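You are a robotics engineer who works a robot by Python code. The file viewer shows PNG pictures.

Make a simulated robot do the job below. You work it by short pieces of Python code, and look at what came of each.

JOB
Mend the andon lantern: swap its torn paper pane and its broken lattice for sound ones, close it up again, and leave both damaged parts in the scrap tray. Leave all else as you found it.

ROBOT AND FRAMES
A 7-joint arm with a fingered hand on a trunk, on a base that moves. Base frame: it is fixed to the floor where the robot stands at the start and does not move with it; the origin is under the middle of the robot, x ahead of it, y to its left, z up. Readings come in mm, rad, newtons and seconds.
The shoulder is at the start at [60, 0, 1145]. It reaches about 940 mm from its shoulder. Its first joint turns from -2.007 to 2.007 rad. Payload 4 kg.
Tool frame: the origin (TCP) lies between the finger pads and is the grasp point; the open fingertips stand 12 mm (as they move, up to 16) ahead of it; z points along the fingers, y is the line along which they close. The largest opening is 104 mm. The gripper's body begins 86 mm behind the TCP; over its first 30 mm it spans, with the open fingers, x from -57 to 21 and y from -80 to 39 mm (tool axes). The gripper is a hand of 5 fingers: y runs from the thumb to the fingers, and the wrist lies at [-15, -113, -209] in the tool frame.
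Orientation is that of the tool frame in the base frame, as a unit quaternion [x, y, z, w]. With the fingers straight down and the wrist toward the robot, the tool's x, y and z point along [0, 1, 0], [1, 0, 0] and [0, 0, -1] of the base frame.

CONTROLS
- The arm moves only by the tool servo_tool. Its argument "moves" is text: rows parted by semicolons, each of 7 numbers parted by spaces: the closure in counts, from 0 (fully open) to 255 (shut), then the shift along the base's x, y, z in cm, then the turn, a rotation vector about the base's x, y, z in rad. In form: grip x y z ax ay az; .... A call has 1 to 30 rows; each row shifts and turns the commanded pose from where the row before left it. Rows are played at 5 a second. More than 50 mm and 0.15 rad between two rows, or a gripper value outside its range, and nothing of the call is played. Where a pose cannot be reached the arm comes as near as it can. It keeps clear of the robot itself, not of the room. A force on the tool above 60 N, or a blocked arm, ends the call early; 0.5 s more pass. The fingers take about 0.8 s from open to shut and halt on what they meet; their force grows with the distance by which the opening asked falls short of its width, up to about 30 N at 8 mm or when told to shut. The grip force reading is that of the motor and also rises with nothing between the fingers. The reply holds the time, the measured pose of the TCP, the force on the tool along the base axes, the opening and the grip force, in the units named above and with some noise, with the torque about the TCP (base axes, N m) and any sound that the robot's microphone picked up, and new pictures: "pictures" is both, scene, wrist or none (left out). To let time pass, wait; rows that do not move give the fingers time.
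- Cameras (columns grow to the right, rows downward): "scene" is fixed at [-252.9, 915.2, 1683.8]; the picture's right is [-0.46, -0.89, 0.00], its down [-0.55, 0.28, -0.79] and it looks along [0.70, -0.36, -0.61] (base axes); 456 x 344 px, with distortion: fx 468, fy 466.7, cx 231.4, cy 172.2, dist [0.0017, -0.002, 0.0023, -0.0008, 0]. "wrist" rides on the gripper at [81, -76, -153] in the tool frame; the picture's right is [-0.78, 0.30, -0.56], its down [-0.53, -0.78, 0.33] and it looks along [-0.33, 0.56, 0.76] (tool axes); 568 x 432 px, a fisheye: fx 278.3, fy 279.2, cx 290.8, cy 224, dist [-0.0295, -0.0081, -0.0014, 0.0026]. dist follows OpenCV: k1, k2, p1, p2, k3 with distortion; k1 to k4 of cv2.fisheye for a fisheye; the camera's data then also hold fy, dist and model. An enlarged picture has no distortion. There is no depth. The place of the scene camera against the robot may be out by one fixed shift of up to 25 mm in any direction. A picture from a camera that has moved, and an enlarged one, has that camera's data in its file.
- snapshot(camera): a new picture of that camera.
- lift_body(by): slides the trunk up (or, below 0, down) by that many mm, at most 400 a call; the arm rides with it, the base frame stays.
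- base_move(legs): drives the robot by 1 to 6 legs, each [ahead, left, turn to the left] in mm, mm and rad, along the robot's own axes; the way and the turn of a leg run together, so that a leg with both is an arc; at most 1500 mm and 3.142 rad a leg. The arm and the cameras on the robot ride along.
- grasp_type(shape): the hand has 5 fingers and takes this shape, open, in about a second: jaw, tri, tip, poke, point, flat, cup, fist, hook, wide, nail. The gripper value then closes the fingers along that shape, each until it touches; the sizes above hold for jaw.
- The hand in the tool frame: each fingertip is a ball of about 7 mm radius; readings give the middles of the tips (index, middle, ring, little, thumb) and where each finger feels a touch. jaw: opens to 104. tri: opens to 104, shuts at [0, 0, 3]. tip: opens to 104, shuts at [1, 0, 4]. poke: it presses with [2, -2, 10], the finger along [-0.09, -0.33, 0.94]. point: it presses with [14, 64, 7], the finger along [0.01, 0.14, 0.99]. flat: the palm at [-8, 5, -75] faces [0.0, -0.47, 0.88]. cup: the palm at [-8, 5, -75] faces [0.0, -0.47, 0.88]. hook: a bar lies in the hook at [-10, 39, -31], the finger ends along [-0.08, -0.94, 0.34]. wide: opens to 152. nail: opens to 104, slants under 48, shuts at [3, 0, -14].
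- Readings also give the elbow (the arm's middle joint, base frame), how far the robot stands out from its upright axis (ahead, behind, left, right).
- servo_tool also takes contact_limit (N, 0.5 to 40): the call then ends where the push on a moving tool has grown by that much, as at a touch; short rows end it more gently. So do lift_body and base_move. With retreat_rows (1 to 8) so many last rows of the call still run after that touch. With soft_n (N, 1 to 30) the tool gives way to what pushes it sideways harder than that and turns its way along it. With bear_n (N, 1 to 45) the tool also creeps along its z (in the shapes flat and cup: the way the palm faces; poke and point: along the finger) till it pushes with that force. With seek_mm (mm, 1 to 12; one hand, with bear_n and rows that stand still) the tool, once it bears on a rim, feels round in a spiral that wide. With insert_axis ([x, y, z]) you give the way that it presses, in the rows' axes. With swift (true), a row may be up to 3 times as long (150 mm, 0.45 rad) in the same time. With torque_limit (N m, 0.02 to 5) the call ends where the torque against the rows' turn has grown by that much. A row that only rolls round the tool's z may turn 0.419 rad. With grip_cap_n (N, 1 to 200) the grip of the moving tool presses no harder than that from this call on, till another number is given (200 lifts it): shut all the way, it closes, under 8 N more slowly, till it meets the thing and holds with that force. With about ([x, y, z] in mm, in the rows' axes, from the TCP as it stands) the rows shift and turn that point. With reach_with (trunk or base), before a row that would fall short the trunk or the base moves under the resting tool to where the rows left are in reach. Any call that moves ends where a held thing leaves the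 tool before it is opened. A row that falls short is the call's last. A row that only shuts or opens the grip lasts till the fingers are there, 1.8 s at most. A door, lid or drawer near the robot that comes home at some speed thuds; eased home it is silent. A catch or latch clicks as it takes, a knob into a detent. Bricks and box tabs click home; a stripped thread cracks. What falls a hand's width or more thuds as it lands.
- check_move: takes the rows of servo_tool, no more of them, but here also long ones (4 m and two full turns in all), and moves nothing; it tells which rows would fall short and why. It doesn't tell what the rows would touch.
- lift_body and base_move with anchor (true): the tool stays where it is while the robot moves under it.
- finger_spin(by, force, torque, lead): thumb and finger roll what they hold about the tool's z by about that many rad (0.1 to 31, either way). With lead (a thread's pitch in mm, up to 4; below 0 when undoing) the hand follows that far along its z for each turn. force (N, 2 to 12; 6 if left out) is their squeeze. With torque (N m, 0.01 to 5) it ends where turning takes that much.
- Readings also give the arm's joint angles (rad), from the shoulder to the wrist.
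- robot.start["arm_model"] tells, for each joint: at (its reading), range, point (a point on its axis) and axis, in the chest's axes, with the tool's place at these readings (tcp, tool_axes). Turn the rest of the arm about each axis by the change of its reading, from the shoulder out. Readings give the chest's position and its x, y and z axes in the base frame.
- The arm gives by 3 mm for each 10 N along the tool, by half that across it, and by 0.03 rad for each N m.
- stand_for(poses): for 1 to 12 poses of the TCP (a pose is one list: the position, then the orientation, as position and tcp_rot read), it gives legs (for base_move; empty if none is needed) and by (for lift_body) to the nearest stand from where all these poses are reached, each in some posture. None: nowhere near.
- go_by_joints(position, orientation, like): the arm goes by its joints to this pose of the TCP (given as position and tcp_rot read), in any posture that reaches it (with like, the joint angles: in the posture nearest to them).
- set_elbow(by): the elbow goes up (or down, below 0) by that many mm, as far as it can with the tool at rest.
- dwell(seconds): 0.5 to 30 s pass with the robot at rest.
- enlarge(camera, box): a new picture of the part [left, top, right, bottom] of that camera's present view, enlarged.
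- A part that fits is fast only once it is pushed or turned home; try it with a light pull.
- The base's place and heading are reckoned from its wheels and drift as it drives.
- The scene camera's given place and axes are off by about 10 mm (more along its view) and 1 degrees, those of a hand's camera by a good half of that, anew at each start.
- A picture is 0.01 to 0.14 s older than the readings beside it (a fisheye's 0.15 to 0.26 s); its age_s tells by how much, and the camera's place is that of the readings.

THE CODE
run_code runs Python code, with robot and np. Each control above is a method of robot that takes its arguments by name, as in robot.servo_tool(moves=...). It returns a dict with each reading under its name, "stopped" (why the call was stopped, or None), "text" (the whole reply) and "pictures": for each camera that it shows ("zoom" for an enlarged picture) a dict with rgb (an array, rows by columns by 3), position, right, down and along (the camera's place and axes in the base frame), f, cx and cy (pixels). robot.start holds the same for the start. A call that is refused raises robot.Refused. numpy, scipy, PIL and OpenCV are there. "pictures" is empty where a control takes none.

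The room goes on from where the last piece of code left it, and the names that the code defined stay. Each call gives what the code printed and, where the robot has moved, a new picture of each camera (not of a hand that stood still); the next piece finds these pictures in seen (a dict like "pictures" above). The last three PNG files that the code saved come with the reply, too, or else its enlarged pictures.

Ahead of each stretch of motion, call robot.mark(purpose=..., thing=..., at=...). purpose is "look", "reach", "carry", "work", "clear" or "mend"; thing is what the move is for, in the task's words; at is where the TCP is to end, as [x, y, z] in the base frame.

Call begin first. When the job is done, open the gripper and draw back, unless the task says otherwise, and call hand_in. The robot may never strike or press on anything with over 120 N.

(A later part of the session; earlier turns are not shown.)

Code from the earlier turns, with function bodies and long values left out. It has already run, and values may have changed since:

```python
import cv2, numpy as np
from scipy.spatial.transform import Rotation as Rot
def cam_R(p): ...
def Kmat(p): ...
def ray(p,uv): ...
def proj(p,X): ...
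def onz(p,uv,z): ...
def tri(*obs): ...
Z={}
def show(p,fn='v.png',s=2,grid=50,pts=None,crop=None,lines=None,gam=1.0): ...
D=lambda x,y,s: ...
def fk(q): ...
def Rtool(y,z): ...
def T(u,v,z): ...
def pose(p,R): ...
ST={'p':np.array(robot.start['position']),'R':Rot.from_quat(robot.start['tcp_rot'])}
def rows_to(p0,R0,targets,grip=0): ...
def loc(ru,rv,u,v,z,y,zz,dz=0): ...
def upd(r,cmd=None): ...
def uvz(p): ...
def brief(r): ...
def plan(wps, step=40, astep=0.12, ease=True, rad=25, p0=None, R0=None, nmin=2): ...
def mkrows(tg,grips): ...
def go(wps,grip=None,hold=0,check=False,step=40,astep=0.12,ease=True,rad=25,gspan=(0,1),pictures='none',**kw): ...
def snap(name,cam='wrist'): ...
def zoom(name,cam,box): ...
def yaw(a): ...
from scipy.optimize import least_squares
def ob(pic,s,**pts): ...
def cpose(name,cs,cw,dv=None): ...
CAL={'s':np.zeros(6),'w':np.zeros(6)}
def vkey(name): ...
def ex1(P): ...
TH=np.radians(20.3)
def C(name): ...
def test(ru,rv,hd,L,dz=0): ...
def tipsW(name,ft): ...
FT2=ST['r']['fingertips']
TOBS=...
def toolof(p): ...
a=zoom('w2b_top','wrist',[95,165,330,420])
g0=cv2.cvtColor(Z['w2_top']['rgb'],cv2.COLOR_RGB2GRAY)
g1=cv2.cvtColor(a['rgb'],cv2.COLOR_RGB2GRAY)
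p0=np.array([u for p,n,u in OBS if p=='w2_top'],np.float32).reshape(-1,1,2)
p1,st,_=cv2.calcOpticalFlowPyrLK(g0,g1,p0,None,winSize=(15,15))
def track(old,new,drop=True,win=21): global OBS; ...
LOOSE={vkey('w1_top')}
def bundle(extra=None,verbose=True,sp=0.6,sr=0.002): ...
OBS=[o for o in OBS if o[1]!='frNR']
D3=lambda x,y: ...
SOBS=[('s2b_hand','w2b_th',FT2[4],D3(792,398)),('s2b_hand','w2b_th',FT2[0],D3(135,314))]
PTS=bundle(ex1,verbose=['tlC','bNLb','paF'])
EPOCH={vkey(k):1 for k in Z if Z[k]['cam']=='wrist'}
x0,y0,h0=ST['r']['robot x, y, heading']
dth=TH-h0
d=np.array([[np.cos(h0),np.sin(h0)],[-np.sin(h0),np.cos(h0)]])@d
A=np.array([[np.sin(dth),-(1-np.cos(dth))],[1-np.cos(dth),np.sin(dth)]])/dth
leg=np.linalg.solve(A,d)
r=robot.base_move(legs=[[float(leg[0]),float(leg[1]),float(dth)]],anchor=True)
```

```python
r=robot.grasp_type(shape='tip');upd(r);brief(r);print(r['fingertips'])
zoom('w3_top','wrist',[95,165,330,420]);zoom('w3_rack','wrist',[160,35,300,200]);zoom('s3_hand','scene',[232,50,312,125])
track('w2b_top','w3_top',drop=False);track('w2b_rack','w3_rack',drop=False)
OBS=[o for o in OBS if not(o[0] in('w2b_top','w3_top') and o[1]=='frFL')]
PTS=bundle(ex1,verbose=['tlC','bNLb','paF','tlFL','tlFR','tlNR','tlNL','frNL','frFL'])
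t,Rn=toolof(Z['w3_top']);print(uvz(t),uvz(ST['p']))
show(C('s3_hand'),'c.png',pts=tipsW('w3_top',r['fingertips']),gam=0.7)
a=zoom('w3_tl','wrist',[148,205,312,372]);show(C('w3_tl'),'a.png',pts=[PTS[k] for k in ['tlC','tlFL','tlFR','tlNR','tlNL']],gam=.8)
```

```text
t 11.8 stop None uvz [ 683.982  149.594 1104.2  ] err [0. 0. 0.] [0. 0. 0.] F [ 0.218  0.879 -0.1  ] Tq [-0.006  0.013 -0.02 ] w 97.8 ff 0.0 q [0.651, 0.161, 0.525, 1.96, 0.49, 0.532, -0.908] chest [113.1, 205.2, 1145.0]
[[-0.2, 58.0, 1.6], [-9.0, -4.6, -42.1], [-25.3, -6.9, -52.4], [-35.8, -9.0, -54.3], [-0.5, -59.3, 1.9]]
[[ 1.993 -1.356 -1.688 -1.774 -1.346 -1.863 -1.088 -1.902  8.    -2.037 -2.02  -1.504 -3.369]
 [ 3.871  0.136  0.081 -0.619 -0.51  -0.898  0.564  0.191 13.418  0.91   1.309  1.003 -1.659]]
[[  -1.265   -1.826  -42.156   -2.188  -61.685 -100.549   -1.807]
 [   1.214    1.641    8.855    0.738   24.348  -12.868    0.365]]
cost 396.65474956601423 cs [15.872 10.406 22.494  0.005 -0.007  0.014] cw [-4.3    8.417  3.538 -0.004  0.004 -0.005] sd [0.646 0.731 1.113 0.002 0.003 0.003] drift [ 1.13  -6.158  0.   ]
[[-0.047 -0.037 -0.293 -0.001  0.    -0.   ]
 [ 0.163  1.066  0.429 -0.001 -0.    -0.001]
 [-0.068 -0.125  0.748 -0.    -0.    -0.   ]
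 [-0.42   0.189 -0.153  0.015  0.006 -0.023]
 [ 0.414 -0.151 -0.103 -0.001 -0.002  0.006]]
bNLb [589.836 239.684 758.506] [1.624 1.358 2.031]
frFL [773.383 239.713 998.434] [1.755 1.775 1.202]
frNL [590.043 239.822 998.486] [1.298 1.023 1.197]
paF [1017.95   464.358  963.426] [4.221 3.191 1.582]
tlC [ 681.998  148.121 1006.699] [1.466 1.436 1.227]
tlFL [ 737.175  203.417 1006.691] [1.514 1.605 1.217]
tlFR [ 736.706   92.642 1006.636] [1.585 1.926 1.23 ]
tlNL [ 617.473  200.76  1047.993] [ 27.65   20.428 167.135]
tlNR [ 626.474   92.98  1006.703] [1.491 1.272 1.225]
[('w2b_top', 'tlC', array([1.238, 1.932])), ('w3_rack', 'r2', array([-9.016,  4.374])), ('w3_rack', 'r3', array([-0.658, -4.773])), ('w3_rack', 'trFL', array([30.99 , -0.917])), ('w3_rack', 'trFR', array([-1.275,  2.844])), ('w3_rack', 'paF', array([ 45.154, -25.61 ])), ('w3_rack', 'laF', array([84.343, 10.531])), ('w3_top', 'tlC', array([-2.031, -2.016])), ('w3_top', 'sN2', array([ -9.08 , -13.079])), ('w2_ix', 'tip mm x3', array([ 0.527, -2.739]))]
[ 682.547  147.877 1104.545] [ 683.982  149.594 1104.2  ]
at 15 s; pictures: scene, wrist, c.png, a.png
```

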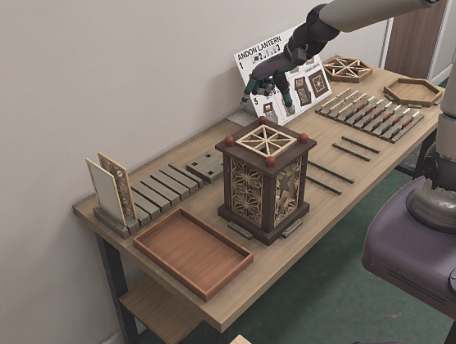

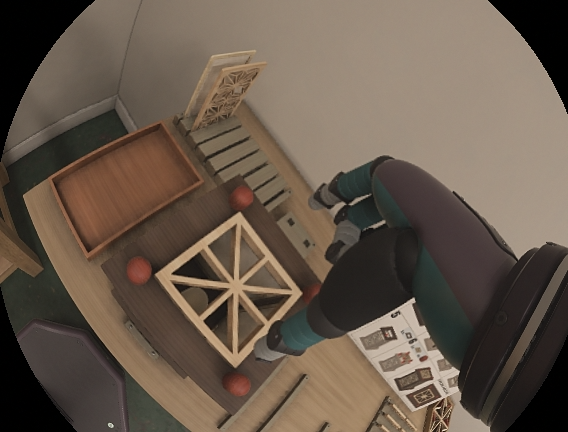

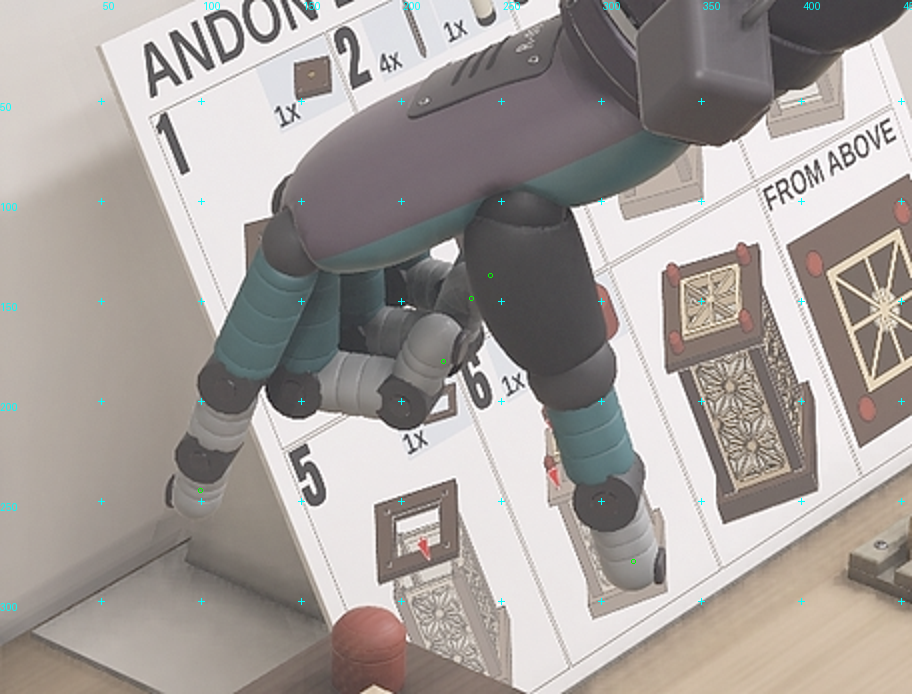

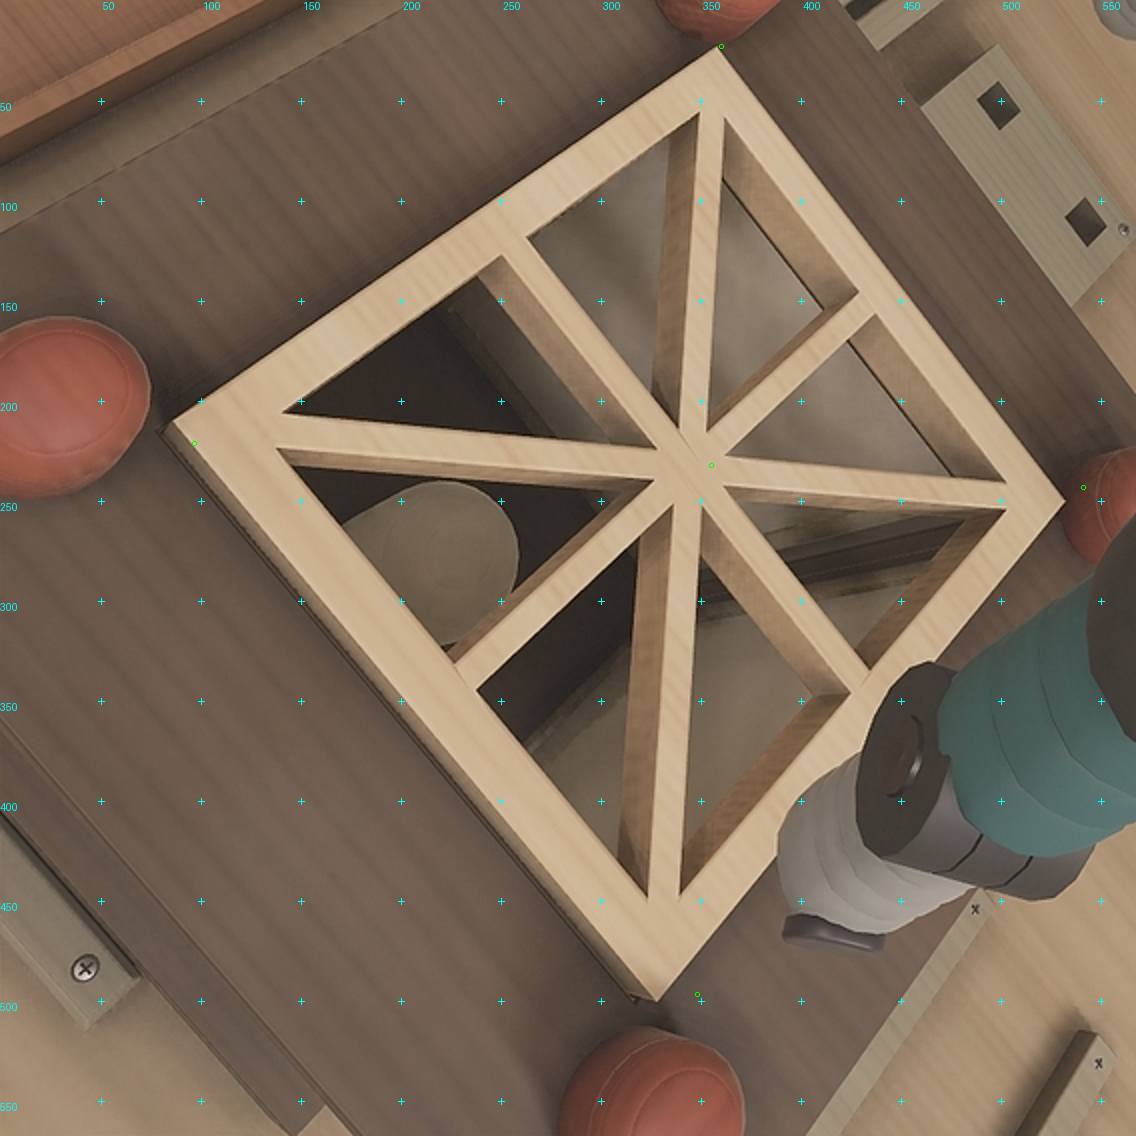

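```python
OBS=[o for o in OBS if not o[0].startswith('w3')]
def gray(n): return cv2.cvtColor(Z[n]['rgb'],cv2.COLOR_RGB2GRAY).astype(np.float32)
def ncc(g0,g1,u,h=9,sr=12,u1=None):
    u1=u if u1 is None else u1
    k=4
    t=cv2.getRectSubPix(g0,(2*h+1,2*h+1),(float(u[0]),float(u[1])));s=cv2.getRectSubPix(g1,(2*(h+sr)+1,2*(h+sr)+1),(float(u1[0]),float(u1[1])))
    m=cv2.matchTemplate(cv2.resize(s,None,fx=k,fy=k,interpolation=cv2.INTER_CUBIC),cv2.resize(t,None,fx=k,fy=k,interpolation=cv2.INTER_CUBIC),cv2.TM_CCOEFF_NORMED)
    _,v,_,l=cv2.minMaxLoc(m); return np.array(u1)+np.array(l)/k-sr,v
def track(old,new,h=9,sr=12):
    g0,g1=gray(old),gray(new)
    for p,n,u in list(OBS):
        if p==old:
            q,v=ncc(g0,g1,u,h,sr); print(n,q-u,round(v,2),end='; ')
            if v>0.85: OBS.append((new,n,q))
    print()
zoom('w3_top','wrist',[95,165,330,420]);zoom('w3_rack','wrist',[160,35,300,200]);zoom('w3_tl','wrist',[148,205,312,372]);zoom('s3_hand','scene',[232,50,312,125])
print(vkey('w3_top'),vkey('w3_rack'),vkey('w3_tl'))
track('w2b_top','w3_top');track('w2b_rack','w3_rack')
ob('w3_tl',2,tlFL=(718,46),tlFR=(1065,502),tlNR=(657,1000),tlNL=(174,421),tlC=(689,469),sN2=(85,968),k1f=(1099,1063))
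def ex2(P):
    o=ex1(P)+[(P['tlNL'][2]-P['tlFL'][2])/0.2]
    o+=list((P['tlC']-(P['tlNL']+P['tlFL']+P['tlNR']+P['tlFR'])/4)/0.3)
    return o
PTS.pop('tlNL')
PTS['tlNL']=PTS['tlFL']+PTS['tlNR']-PTS['tlFR']
PTS=bundle(ex2,verbose=['tlC','bNLb','paF','tlFL','tlFR','tlNR','tlNL','frNL','frFL'])
t,Rn=toolof(Z['w3_top']);print(uvz(t),uvz(ST['p']))
show(C('w3_tl'),'a.png',pts=[PTS[k] for k in ['tlC','tlFL','tlFR','tlNR','tlNL']],gam=.8)
```

```text
(np.float64(478.4), np.float64(383.6), np.float64(1257.7)) (np.float64(478.4), np.float64(383.6), np.float64(1257.7)) (np.float64(478.4), np.float64(383.6), np.float64(1257.7))
tlC [-1.5  0. ] 0.98; tlFL [-1.25  0.25] 1.0; tlFR [-1.5   0.25] 1.0; tlNR [-1.75 -0.25] 1.0; tlNL [-1.5 -0.5] 1.0; frNL [-1.5  -0.75] 0.99; sN1 [-1.75  0.25] 0.99; sN2 [-2.   0.5] 0.98; k0n [-2.  1.] 1.0; k1n [-2.    1.25] 0.99; k2f [-1.5   1.25] 1.0; bNLt [-1.75  0.  ] 0.99; 
r2 [-1.    1.25] 0.98; r3 [-1.75  1.5 ] 0.99; trFL [-1.    1.25] 0.94; trFR [-1.5  1. ] 0.99; paF [-1.    2.75] 0.99; laF [-1.25  2.5 ] 0.99; frFL [-1.75  0.75] 0.98; 
cost 36.94334076135843 cs [ 9.577  8.156 22.651  0.004 -0.002  0.019] cw [-4.008  8.332  3.298 -0.004  0.003 -0.004] sd [0.598 0.722 1.1   0.002 0.002 0.002] drift [ 0.57  -6.408 -0.007]
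[[-0.043 -0.06  -0.151 -0.001  0.001 -0.   ]
 [ 0.327  0.915  0.564 -0.001  0.001 -0.001]
 [ 0.008 -0.088  0.359  0.001  0.    -0.   ]
 [-0.004  0.031 -0.093  0.    -0.001  0.   ]]
bNLb [589.42  241.284 758.961] [1.365 1.226 1.981]
frFL [772.897 239.418 998.579] [1.238 0.899 1.195]
frNL [589.88  240.791 998.604] [1.056 0.92  1.192]
paF [1019.321  461.979  963.874] [1.964 1.548 1.527]
tlC [ 680.696  148.7   1006.695] [1.149 0.882 1.194]
tlFL [ 736.75   203.263 1006.667] [1.183 0.865 1.192]
tlFR [ 735.327   92.587 1006.583] [1.333 0.939 1.207]
tlNL [ 625.709  204.199 1006.671] [1.07  0.927 1.208]
tlNR [ 625.036   93.721 1006.679] [1.174 0.939 1.201]
[('w2b_top', 'tlC', array([0.598, 2.111])), ('w3_top', 'tlC', array([0.781, 1.96 ])), ('w2_ix', 'tip mm x3', array([ 0.369, -2.478]))]
[ 682.519  147.907 1104.408] [ 683.982  149.594 1104.2  ]
at 18 s; pictures: a.png
```

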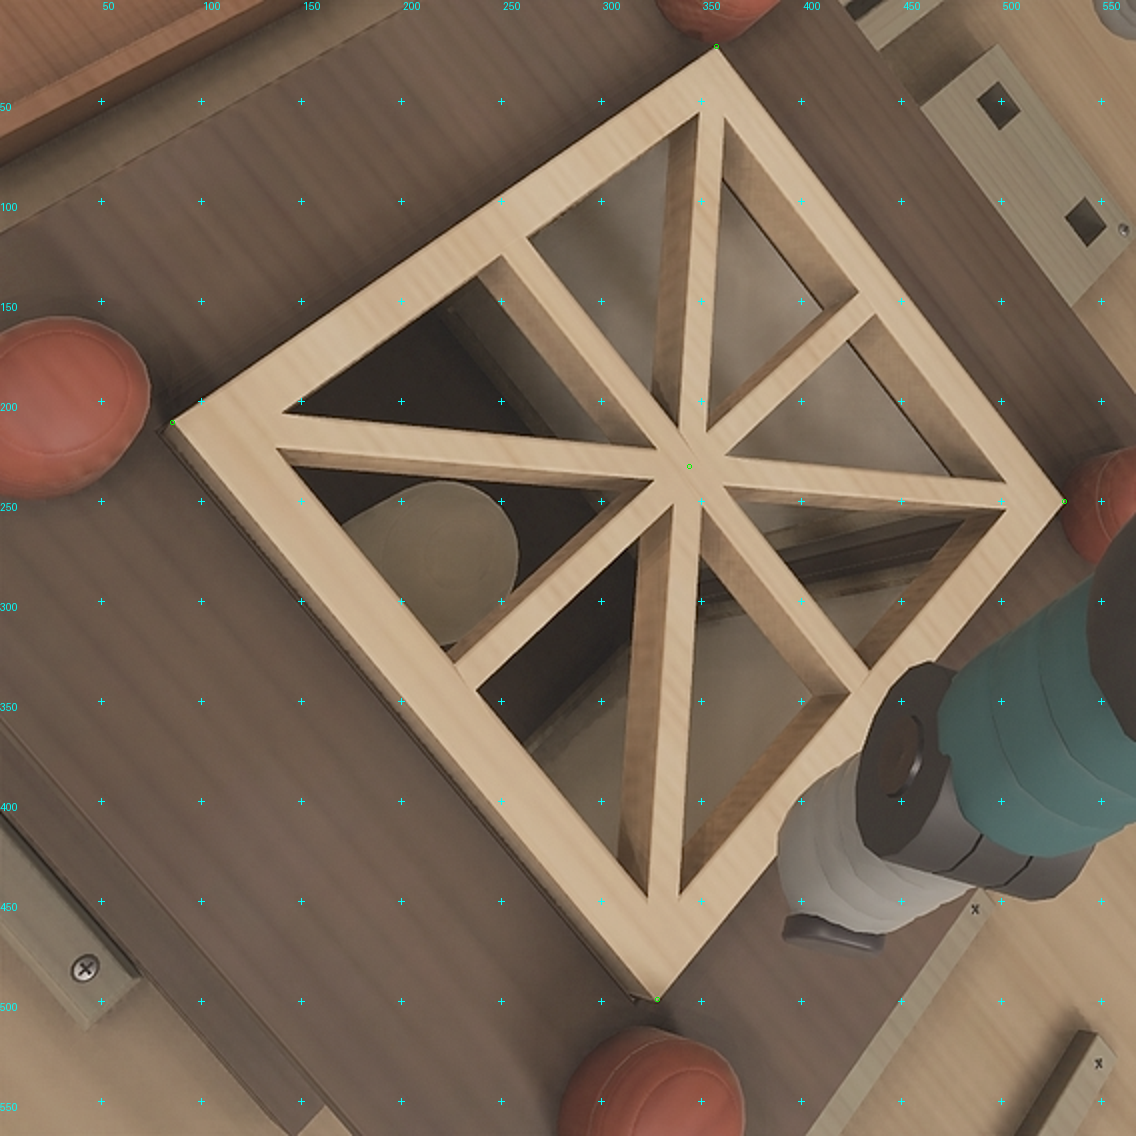

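```python
d=(PTS['frFL']-PTS['frNL'])/183*2+(PTS['tlFL']+PTS['tlFR']-PTS['tlNL']-PTS['tlNR'])/220+(PTS['bFLt']-PTS['bNLt'])/183
TH=np.arctan2(d[1],d[0]);print(np.degrees(TH))
U=np.array([np.cos(TH),np.sin(TH),0]);V=np.array([-np.sin(TH),np.cos(TH),0])
LC=uvz(PTS['tlC']);print(LC)
for u in [(699,112),(527,237),(679,427),(724,117),(858,292),(707,431),(277,448),(654,480),(455,663),(476,690),(673,505),(648,898)]:
    print(uvz(onz(C('w3_tl'),D(*u,2),LC[2]))-LC)
def cnt(w): return 255*(1-w/104)
robot.mark(purpose='reach',thing='top lattice of the lantern',at=list(T(LC[0],LC[1],LC[2]-2)))
r=go([(T(LC[0]+1.4,LC[1]+1.7,LC[2]+22),yaw(22.5))],grip=cnt(56),hold=3);print(r['fingertips'])
zoom('w4_tl','wrist',[175,165,375,365]);zoom('s4','scene',[225,95,305,160])
t,Rn=toolof(Z['w4_tl']);print(uvz(t))
show(C('w4_tl'),'a.png',pts=[PTS[k] for k in ['tlC','tlFL','tlFR','tlNR','tlNL']]+list(tipsW('w4_tl',r['fingertips'])[[0,4]]),gam=.8)
show(C('s4'),'b.png',pts=[PTS[k] for k in ['tlC','tlFL','tlFR','tlNR','tlNL']]+list(tipsW('w4_tl',r['fingertips'])[[0,4]]),gam=.8)
```

```text
19.85840987137085
[ 679.53   153.942 1006.695]
[43.847 47.092  0.   ]
[ 2.901 47.018  0.   ]
[2.968 6.143 0.   ]
[47.427 43.641  0.   ]
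[47.155  2.409  0.   ]
[6.443 2.393 0.   ]
[-47.072  43.492   0.   ]
[-6.162  2.362  0.   ]
[-47.14    2.369   0.   ]
[-47.29   -2.755   0.   ]
[-6.303 -2.884  0.   ]
[-47.383 -44.047   0.   ]
t 20.2 stop None uvz [ 678.088  153.27  1030.   ] err [-2.842 -2.372  1.305] [-0.     0.004 -0.003] F [-0.334  0.546  0.3  ] Tq [-0.006  0.013  0.01 ] w 54.2 ff 0.1 q [0.67, 0.318, 0.569, 2.059, 0.564, 0.298, -1.054] chest [113.3, 205.2, 1145.0]
{'mean force': [0.02, -0.05, -0.13], "joints allow a turn about the tool's z of": [0.349, -3.316]}
[[-0.2, 34.4, 4.1], [-8.3, -5.0, -47.2], [-24.8, -7.1, -56.1], [-36.4, -8.1, -61.7], [-0.1, -35.9, 3.4]]
[ 677.987  151.539 1030.216]
at 20 s; pictures: scene, wrist, a.png, b.png
```

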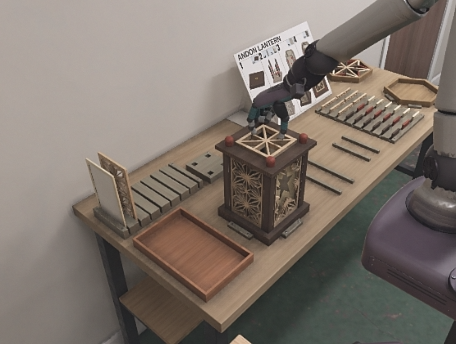

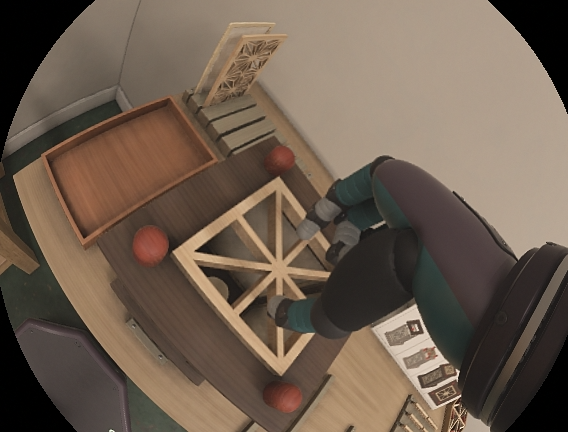

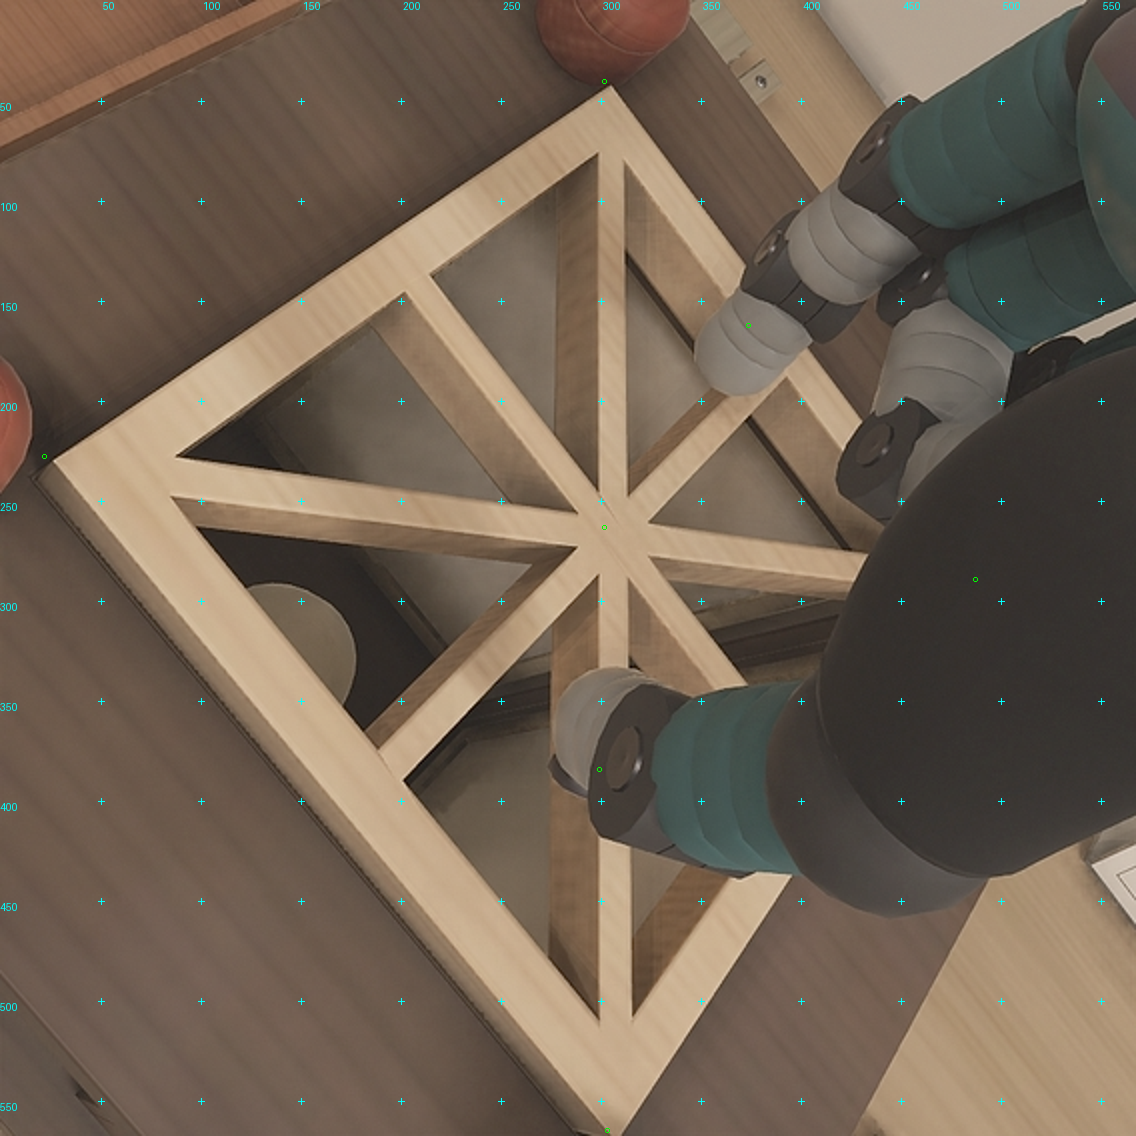

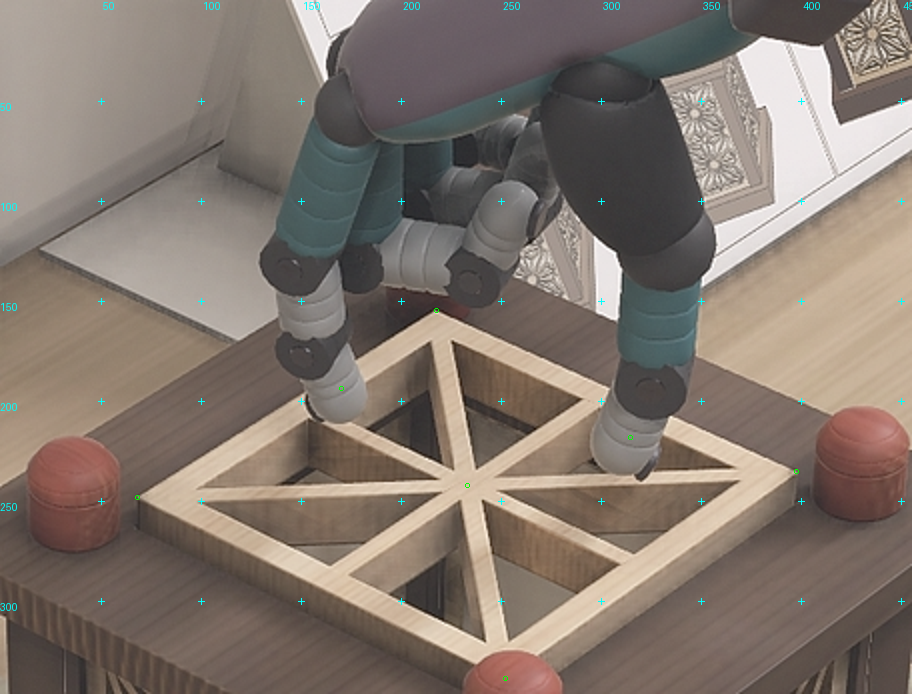

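```python
ob('w4_tl',2,tlFL=(611,86),tlNL=(54,461),tlC=(613,535),r3=(761,82))
OBS=[o for o in OBS if not(o[0] in('w2b_top','w3_top') and o[1]=='tlC')]
zoom('w4_all','wrist',[70,130,340,432])
show(C('w4_all'),'a.png',pts=[PTS[k] for k in ['tlC','tlFL','tlNR','tlNL','frNL','frFL','sN1','sN2','k1n','trFR','bNLt']],gam=.7)
print(TOBS)
```

```text
[('w2_th', [-0.5, -59.3, 1.9], (260.1666666666667, 349.5)), ('w2_ix', [5.8, 57.4, 2.9], (126.83333333333333, 229.5)), ('w2_ix', [-11.0, 59.1, 3.8], (239.5, 326.8333333333333)), ('w2_ix', [-27.8, 58.7, 0.6], (378.1666666666667, 395.5))]
at 20 s; pictures: a.png
```

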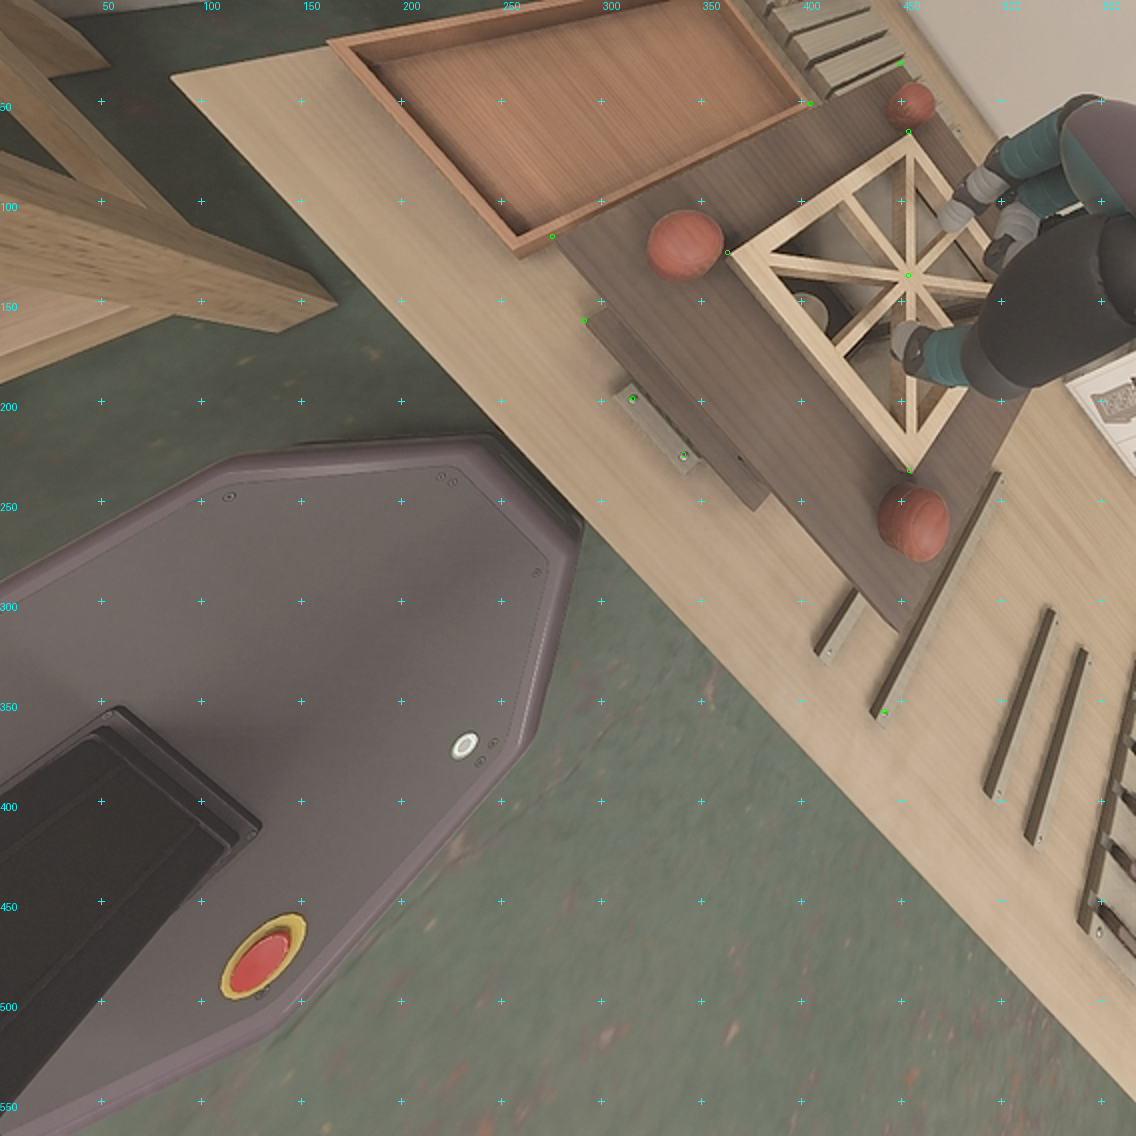

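```python
ob('w4_all',2,sN1=(632,400),sN2=(684,457),k0n=(830,651),k1n=(884,715),k1f=(1002,481),k2n=(1000,792),k2f=(1057,622),k3n=(1041,838),k3f=(1091,662),kx=(1099,932),tlNR=(912,472),frNR=(897,633),trFR=(812,104))
ob('w3_top',2,frNR=(788-7.3*2-4,868+5.2*2+2))
OBS=[o for o in OBS if o[1]!='frNR']
FT4=r['fingertips']
nv=lambda v:np.array(v)/np.linalg.norm(v)
TB=[('w2b_th',FT2[4],nv([0,-0.15,1]),D(391,525,1.5)),('w2b_ix',FT2[0],nv([0,0.2,1]),D(191,345,1.5)),('w2b_ix',FT2[1],nv([0,-0.1,1]),D(360,491,1.5)),('w2b_ix',FT2[2],nv([0,0.1,1]),D(568,594,1.5)),('w4_tl',FT4[0],nv([0,-0.45,1]),D(742,348,2)),('w4_tl',FT4[4],nv([0,0.4,1]),D(613,724,2))]
SB=[('s2b_hand','w2b_th',FT2[4],nv([0,-0.15,1]),D3(792,398)),('s2b_hand','w2b_th',FT2[0],nv([0,0.2,1]),D3(135,314)),('s4','w4_tl',FT4[0],nv([0,-0.45,1]),D(338,395,2)),('s4','w4_tl',FT4[4],nv([0,0.4,1]),D(623,444,2))]
for dl in [0,2,4,3]:
    TOBS=[(p,np.array(f)+dl*d,u) for p,f,d,u in TB];SOBS=[(p,w,np.array(f)+dl*d,u) for p,w,f,d,u in SB]
    print('dl',dl);PTS=bundle(ex2,verbose=['tlC','bNLb','k2n','k3n','k2f','k3f'])
```

```text
dl 0
cost 51.174627387863666 cs [ 7.092  7.862 22.841  0.004  0.001  0.02 ] cw [-4.46   7.841  2.037 -0.005  0.005 -0.004] sd [0.648 0.78  1.206 0.002 0.002 0.002] drift [ 0.997 -7.336 -0.009]
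[[ 0.008 -0.081 -0.177 -0.001  0.001 -0.   ]
 [ 0.325  0.726  0.489 -0.001  0.001 -0.001]
 [-0.283  0.126 -0.226  0.001 -0.     0.001]
 [-0.065  0.213  0.471  0.     0.001 -0.   ]
 [ 0.322 -0.419  0.064 -0.    -0.001 -0.001]]
bNLb [587.136 245.207 760.174] [1.254 1.082 1.813]
k2f [ 710.061 -265.92   772.031] [3.314 3.511 3.568]
k2n [ 584.407 -267.827  770.868] [2.892 3.454 3.119]
k3f [ 712.964 -332.772  767.494] [5.945 6.288 5.603]
k3n [ 584.088 -326.215  772.056] [3.093 3.829 3.197]
tlC [ 678.762  153.239 1007.927] [1.111 0.714 1.089]
[('w2b_th', 'tip mm x3', array([ 2.225, -1.641])), ('w2b_ix', 'tip mm x3', array([-1.448,  2.603])), ('w4_tl', 'tip mm x3', array([ 2.933, -9.201])), ('w4_tl', 'tip mm x3', array([-4.989, 19.77 ]))]
dl 2
cost 48.255249307653656 cs [ 6.986  9.305 23.805  0.004  0.001  0.021] cw [-5.59   8.474  3.197 -0.005  0.005 -0.004] sd [0.625 0.726 1.119 0.002 0.002 0.002] drift [ 1.027 -7.395 -0.009]
[[-0.007 -0.087 -0.179 -0.001  0.001 -0.   ]
 [ 0.314  0.72   0.476 -0.001  0.001 -0.001]
 [-0.262  0.146 -0.236  0.001 -0.     0.001]
 [-0.056  0.282  0.454  0.     0.001  0.   ]
 [ 0.353 -0.401  0.049 -0.    -0.001 -0.001]]
bNLb [586.938 245.329 758.45 ] [1.206 1.05  1.777]
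k2f [ 709.769 -265.806  770.272] [3.277 3.5   3.555]
k2n [ 584.122 -267.714  769.097] [2.85  3.434 3.103]
k3f [ 712.68  -332.717  765.694] [5.919 6.281 5.593]
k3n [ 583.794 -326.109  770.277] [3.051 3.81  3.182]
tlC [ 678.557  153.321 1006.174] [1.056 0.676 1.045]
[('w2b_th', 'tip mm x3', array([ 2.113, -1.042])), ('w2b_ix', 'tip mm x3', array([-1.127,  1.89 ])), ('w4_tl', 'tip mm x3', array([ 2.606, -7.471])), ('w4_tl', 'tip mm x3', array([-3.693, 16.785]))]
dl 4
cost 46.72936517554183 cs [ 6.91  10.755 24.694  0.004  0.001  0.021] cw [-6.7    9.115  4.363 -0.005  0.005 -0.004] sd [0.596 0.682 1.057 0.002 0.002 0.002] drift [ 1.083 -7.365 -0.009]
[[-0.034 -0.096 -0.181 -0.001  0.001 -0.   ]
 [ 0.294  0.703  0.462 -0.001  0.001 -0.001]
 [-0.225  0.202 -0.25   0.001 -0.     0.001]
 [-0.05   0.322  0.434  0.     0.    -0.   ]
 [ 0.405 -0.342  0.029 -0.    -0.001 -0.001]]
bNLb [586.792 245.484 756.688] [1.194 1.04  1.753]
k2f [ 709.579 -265.689  768.469] [3.261 3.504 3.548]
k2n [ 583.928 -267.598  767.286] [2.834 3.429 3.094]
k3f [ 712.497 -332.641  763.861] [5.908 6.283 5.587]
k3n [ 583.597 -326.005  768.456] [3.036 3.805 3.175]
tlC [ 678.417  153.425 1004.397] [1.043 0.673 1.017]
[('w2b_th', 'tip mm x3', array([ 1.929, -0.447])), ('w4_tl', 'tip mm x3', array([ 2.233, -5.744])), ('w4_tl', 'tip mm x3', array([-2.471, 13.819]))]
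dl 3
cost 47.34267663252196 cs [ 6.94  10.03  24.268  0.004  0.001  0.021] cw [-6.146  8.793  3.79  -0.005  0.005 -0.004] sd [0.611 0.703 1.084 0.002 0.002 0.002] drift [ 1.058 -7.379 -0.009]
[[-0.019 -0.09  -0.18  -0.001  0.001 -0.   ]
 [ 0.304  0.713  0.47  -0.001  0.001 -0.001]
 [-0.241  0.176 -0.242  0.001 -0.     0.001]
 [-0.054  0.302  0.445  0.     0.     0.   ]
 [ 0.381 -0.37   0.04  -0.    -0.001 -0.001]]
bNLb [586.876 245.407 757.567] [1.197 1.043 1.764]
k2f [ 709.683 -265.742  769.368] [3.269 3.501 3.551]
k2n [ 584.036 -267.65   768.188] [2.841 3.43  3.097]
k3f [ 712.598 -332.673  764.774] [5.913 6.281 5.59 ]
k3n [ 583.706 -326.051  769.363] [3.043 3.806 3.178]
tlC [ 678.496  153.375 1005.281] [1.047 0.672 1.03 ]
[('w2b_th', 'tip mm x3', array([ 2.022, -0.72 ])), ('w4_tl', 'tip mm x3', array([ 2.425, -6.604])), ('w4_tl', 'tip mm x3', array([-3.079, 15.316]))]
at 20 s; pictures: none, as the robot has not moved
```

```python
TOBS=[(p,np.array(f)+2*d,u) for p,f,d,u in TB[:4]];SOBS=[(p,w,np.array(f)+2*d,u) for p,w,f,d,u in SB]
PTS=bundle(ex2,verbose=['tlC','bNLb'])
def tool_in_map(name):
    t,Rn=toolof(Z[name]);dv=CAL['dv'].get(vkey(name),np.zeros(6));o=np.array(Z[name]['position']);Rd=Rot.from_rotvec(dv[3:])
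    return o+dv[:3]+Rd.apply(t-o),Rd*Rot.from_matrix(Rn)
t,Rn=tool_in_map('w4_tl');LC=uvz(PTS['tlC']);print(uvz(t),LC)
tgt=PTS['tlC']+yaw(22.5).apply([0,0.7,0])+[0,0,-1]
dl_=tgt-t;print(uvz(dl_))
p1=ST['cp']+dl_*[1,1,0.25];p2=ST['cp']+dl_
r=go([(p1,ST['cR']),(p2,ST['cR'])],step=6,rad=3,contact_limit=3)
```

```text
cost 36.58412034788435 cs [ 7.657  9.388 24.501  0.004  0.     0.02 ] cw [-5.374  8.712  3.97  -0.005  0.004 -0.004] sd [0.579 0.683 1.021 0.002 0.002 0.002] drift [ 1.05  -7.38  -0.009]
[[ 0.019 -0.118 -0.155 -0.001  0.    -0.   ]
 [ 0.344  0.753  0.519 -0.001  0.001 -0.001]
 [-0.271  0.096 -0.207  0.001 -0.     0.001]
 [-0.092  0.215  0.499  0.     0.    -0.   ]
 [ 0.332 -0.455  0.088 -0.    -0.001 -0.001]]
bNLb [587.323 244.822 757.906] [1.162 1.011 1.748]
tlC [ 679.025  152.946 1005.681] [0.984 0.653 1.004]
[]
[ 677.87   151.882 1030.03 ] [ 679.025  152.946 1005.681]
[  1.801   1.332 -25.349]
t 22.0 stop None uvz [ 681.84   156.593 1005.1  ] err [-0.891 -0.381  1.754] [ 0.001  0.006 -0.003] F [ 0.392  0.496 -0.5  ] Tq [ 0.009 -0.035  0.01 ] w 56.4 ff 0.0 q [0.675, 0.396, 0.592, 2.07, 0.567, 0.215, -1.091] chest [113.4, 205.2, 1145.0]
{"joints allow a turn about the tool's z of": [0.349, -3.316]}
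at 22 s; pictures: scene, wrist
```

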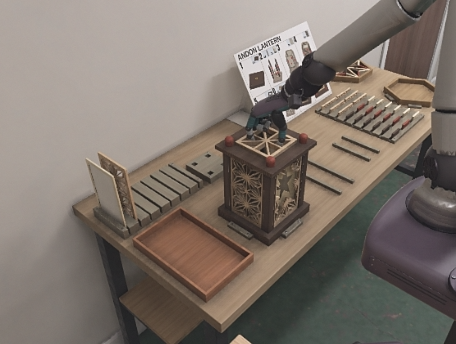

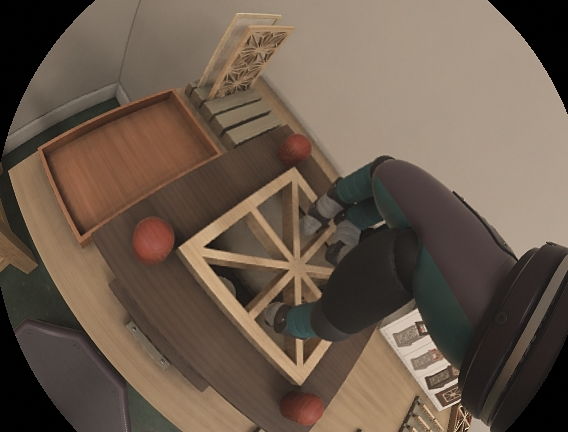

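```python
zoom('w5_tl','wrist',[175,165,375,365]);zoom('s5','scene',[225,100,305,165])
t,Rn=toolof(Z['w5_tl']);print(uvz(t),r['fingertips'])
P_=[PTS[k] for k in ['tlC','tlFL','tlFR','tlNR','tlNL']]+list(tipsW('w5_tl',r['fingertips'])[[0,4]])
show(C('w5_tl'),'a.png',pts=P_,gam=.8);show(C('s5'),'b.png',pts=P_,gam=.8)
```

```text
[ 680.084  155.476 1004.485] [[-0.2, 34.4, 4.1], [-8.3, -5.0, -47.2], [-24.6, -6.3, -55.5], [-36.4, -8.1, -61.7], [-0.1, -35.9, 3.4]]
at 22 s; pictures: a.png, b.png
```

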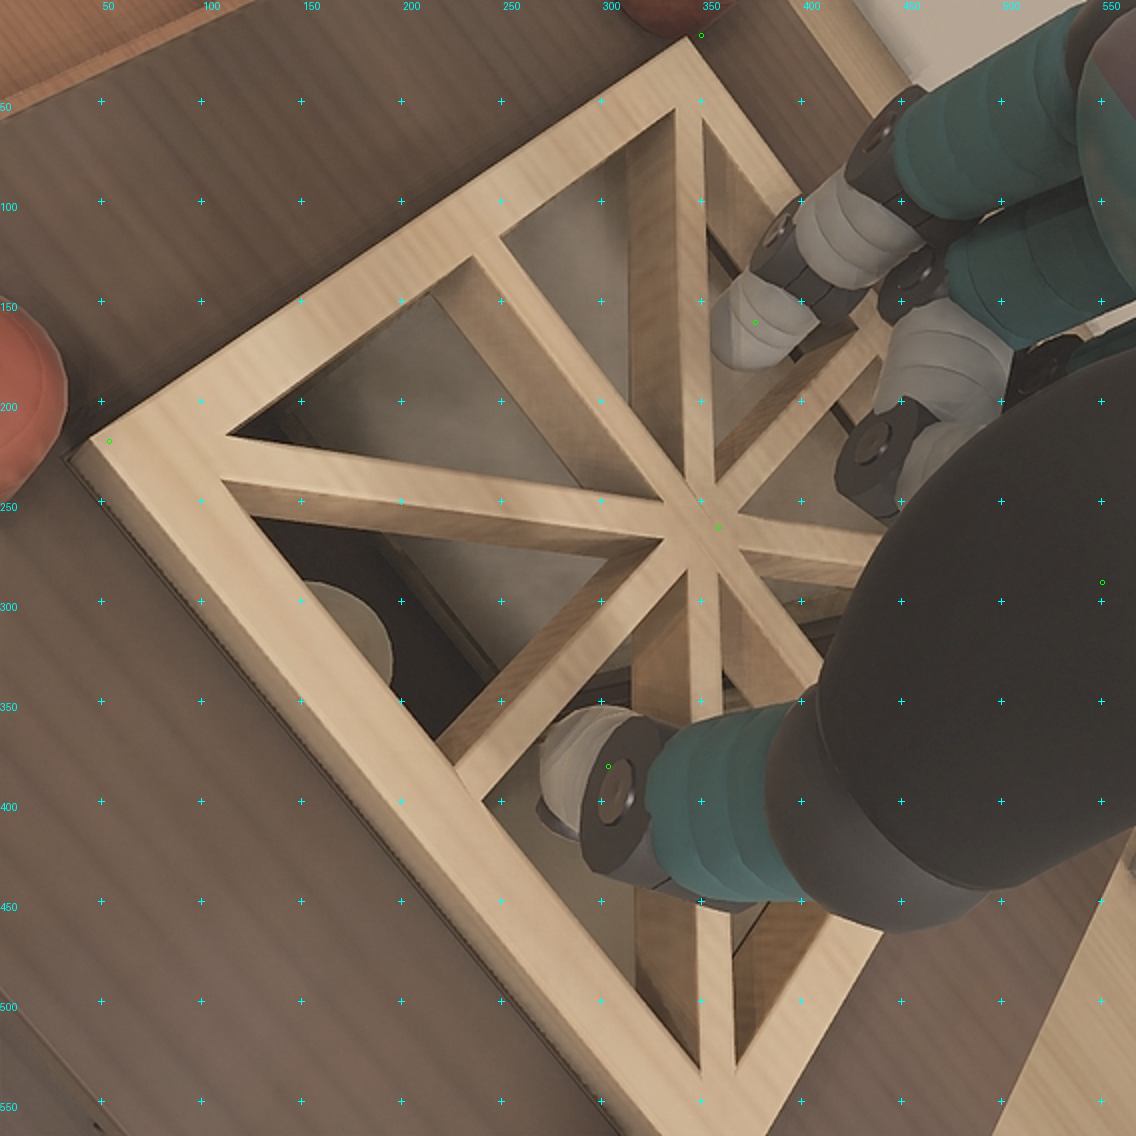

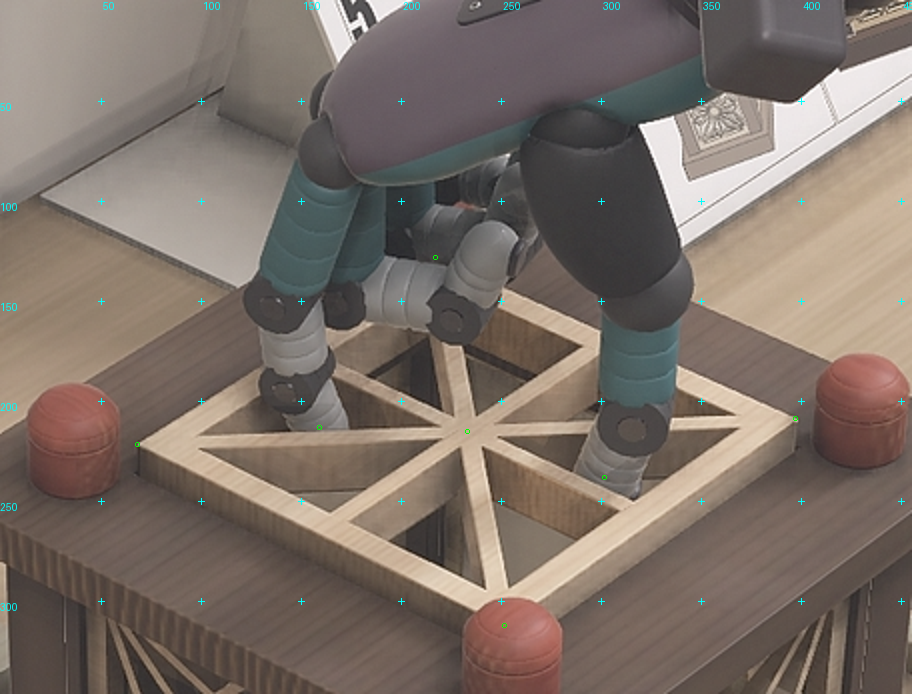

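```python
def dT(u,v,z): return ST['cp']+T(u,v,z)
r=go([(dT(-0.2,-1.3,0),ST['cR'])],grip=cnt(38),hold=0)
def grip(c,n=1,**kw):
    r=robot.servo_tool(moves='; '.join(['%d 0 0 0 0 0 0'%round(c)]*n),pictures='none',**kw);ST['grip']=c;upd(r,(ST['cp'],ST['cR']));brief(r);print(r['fingertips']);return r
r=grip(255,3,grip_cap_n=8);print(r['text'])
zoom('w6_tl','wrist',[175,165,375,365])
t,Rn=toolof(Z['w6_tl']);print(uvz(t))
P_=[PTS[k] for k in ['tlC','tlFL','tlFR','tlNR','tlNL']]+list(tipsW('w6_tl',r['fingertips'])[[0,4]])
show(C('w6_tl'),'a.png',pts=P_,gam=.8)
```

```text
t 24.6 stop stopped in row 2: the held thing left the tool; the commanded pose is now the measured one uvz [ 680.092  154.991 1004.6  ] err [0. 0. 0.] [0. 0. 0.] F [0.982 0.07  0.6  ] Tq [ 0.041 -0.004  0.   ] w 37.2 ff 0.2 q [0.681, 0.396, 0.595, 2.072, 0.569, 0.213, -1.094] chest [113.4, 205.2, 1145.0]
{"joints allow a turn about the tool's z of": [0.349, -3.316], 'stopped in row 2': 'the held thing left the tool; the commanded pose is now the measured one'}
t 26.0 stop None uvz [ 680.458  155.71  1006.6  ] err [0.366 0.718 2.   ] [ 0.002 -0.001 -0.   ] F [-0.925  0.972  1.9  ] Tq [ 0.034 -0.023  0.01 ] w 10.5 ff 0.1 q [0.681, 0.394, 0.597, 2.072, 0.569, 0.215, -1.094] chest [113.1, 205.2, 1145.0]
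{'mean force': [-0.35, -0.19, 0.54], 'touch': [[-1.3, 17.6, 4.8], None, None, None, [-0.8, -20.0, 4.9]], "joints allow a turn about the tool's z of": [0.349, -3.316]}
[[-0.6, 18.4, 6.0], [-8.3, -5.0, -47.2], [-25.4, -7.3, -56.7], [-37.0, -8.3, -61.9], [-0.4, -21.7, 5.6]]
time_s: 26.0
position: [587.1, 377.6, 1006.6]
tcp_rot: [0.405, 0.914, 0.0, -0.002]
ft_force: [-1.2, 0.6, 1.9]
mean force: [-0.35, -0.19, 0.54]
wrist_torque: [0.04, -0.01, 0.01]
grip_width: 10.5
finger_force: 0.1
shape: tip
fingertips: [[-0.6, 18.4, 6.0], [-8.3, -5.0, -47.2], [-25.4, -7.3, -56.7], [-37.0, -8.3, -61.9], [-0.4, -21.7, 5.6]]
touch: [[-1.3, 17.6, 4.8], -, -, -, [-0.8, -20.0, 4.9]]
joint angles: [0.681, 0.394, 0.597, 2.072, 0.569, 0.215, -1.094]
elbow: [294.8, 182.3, 1468.3]
joints allow a turn about the tool's z of: [0.349, -3.316]
trunk travel left (down, up): [-725.0, 265.0]
robot x, y, heading: [110.4, 205.1, 0.351]
stands out: [554.0, 276.0, 281.0, 276.0]
chest position: [113.1, 205.2, 1145.0]
chest axes: [[0.939, 0.3438, -0.0009], [-0.3438, 0.939, -0.0004], [0.0007, 0.0007, 1.0]]
[ 682.062  154.758 1005.474]
at 26 s; pictures: scene, wrist, a.png
```

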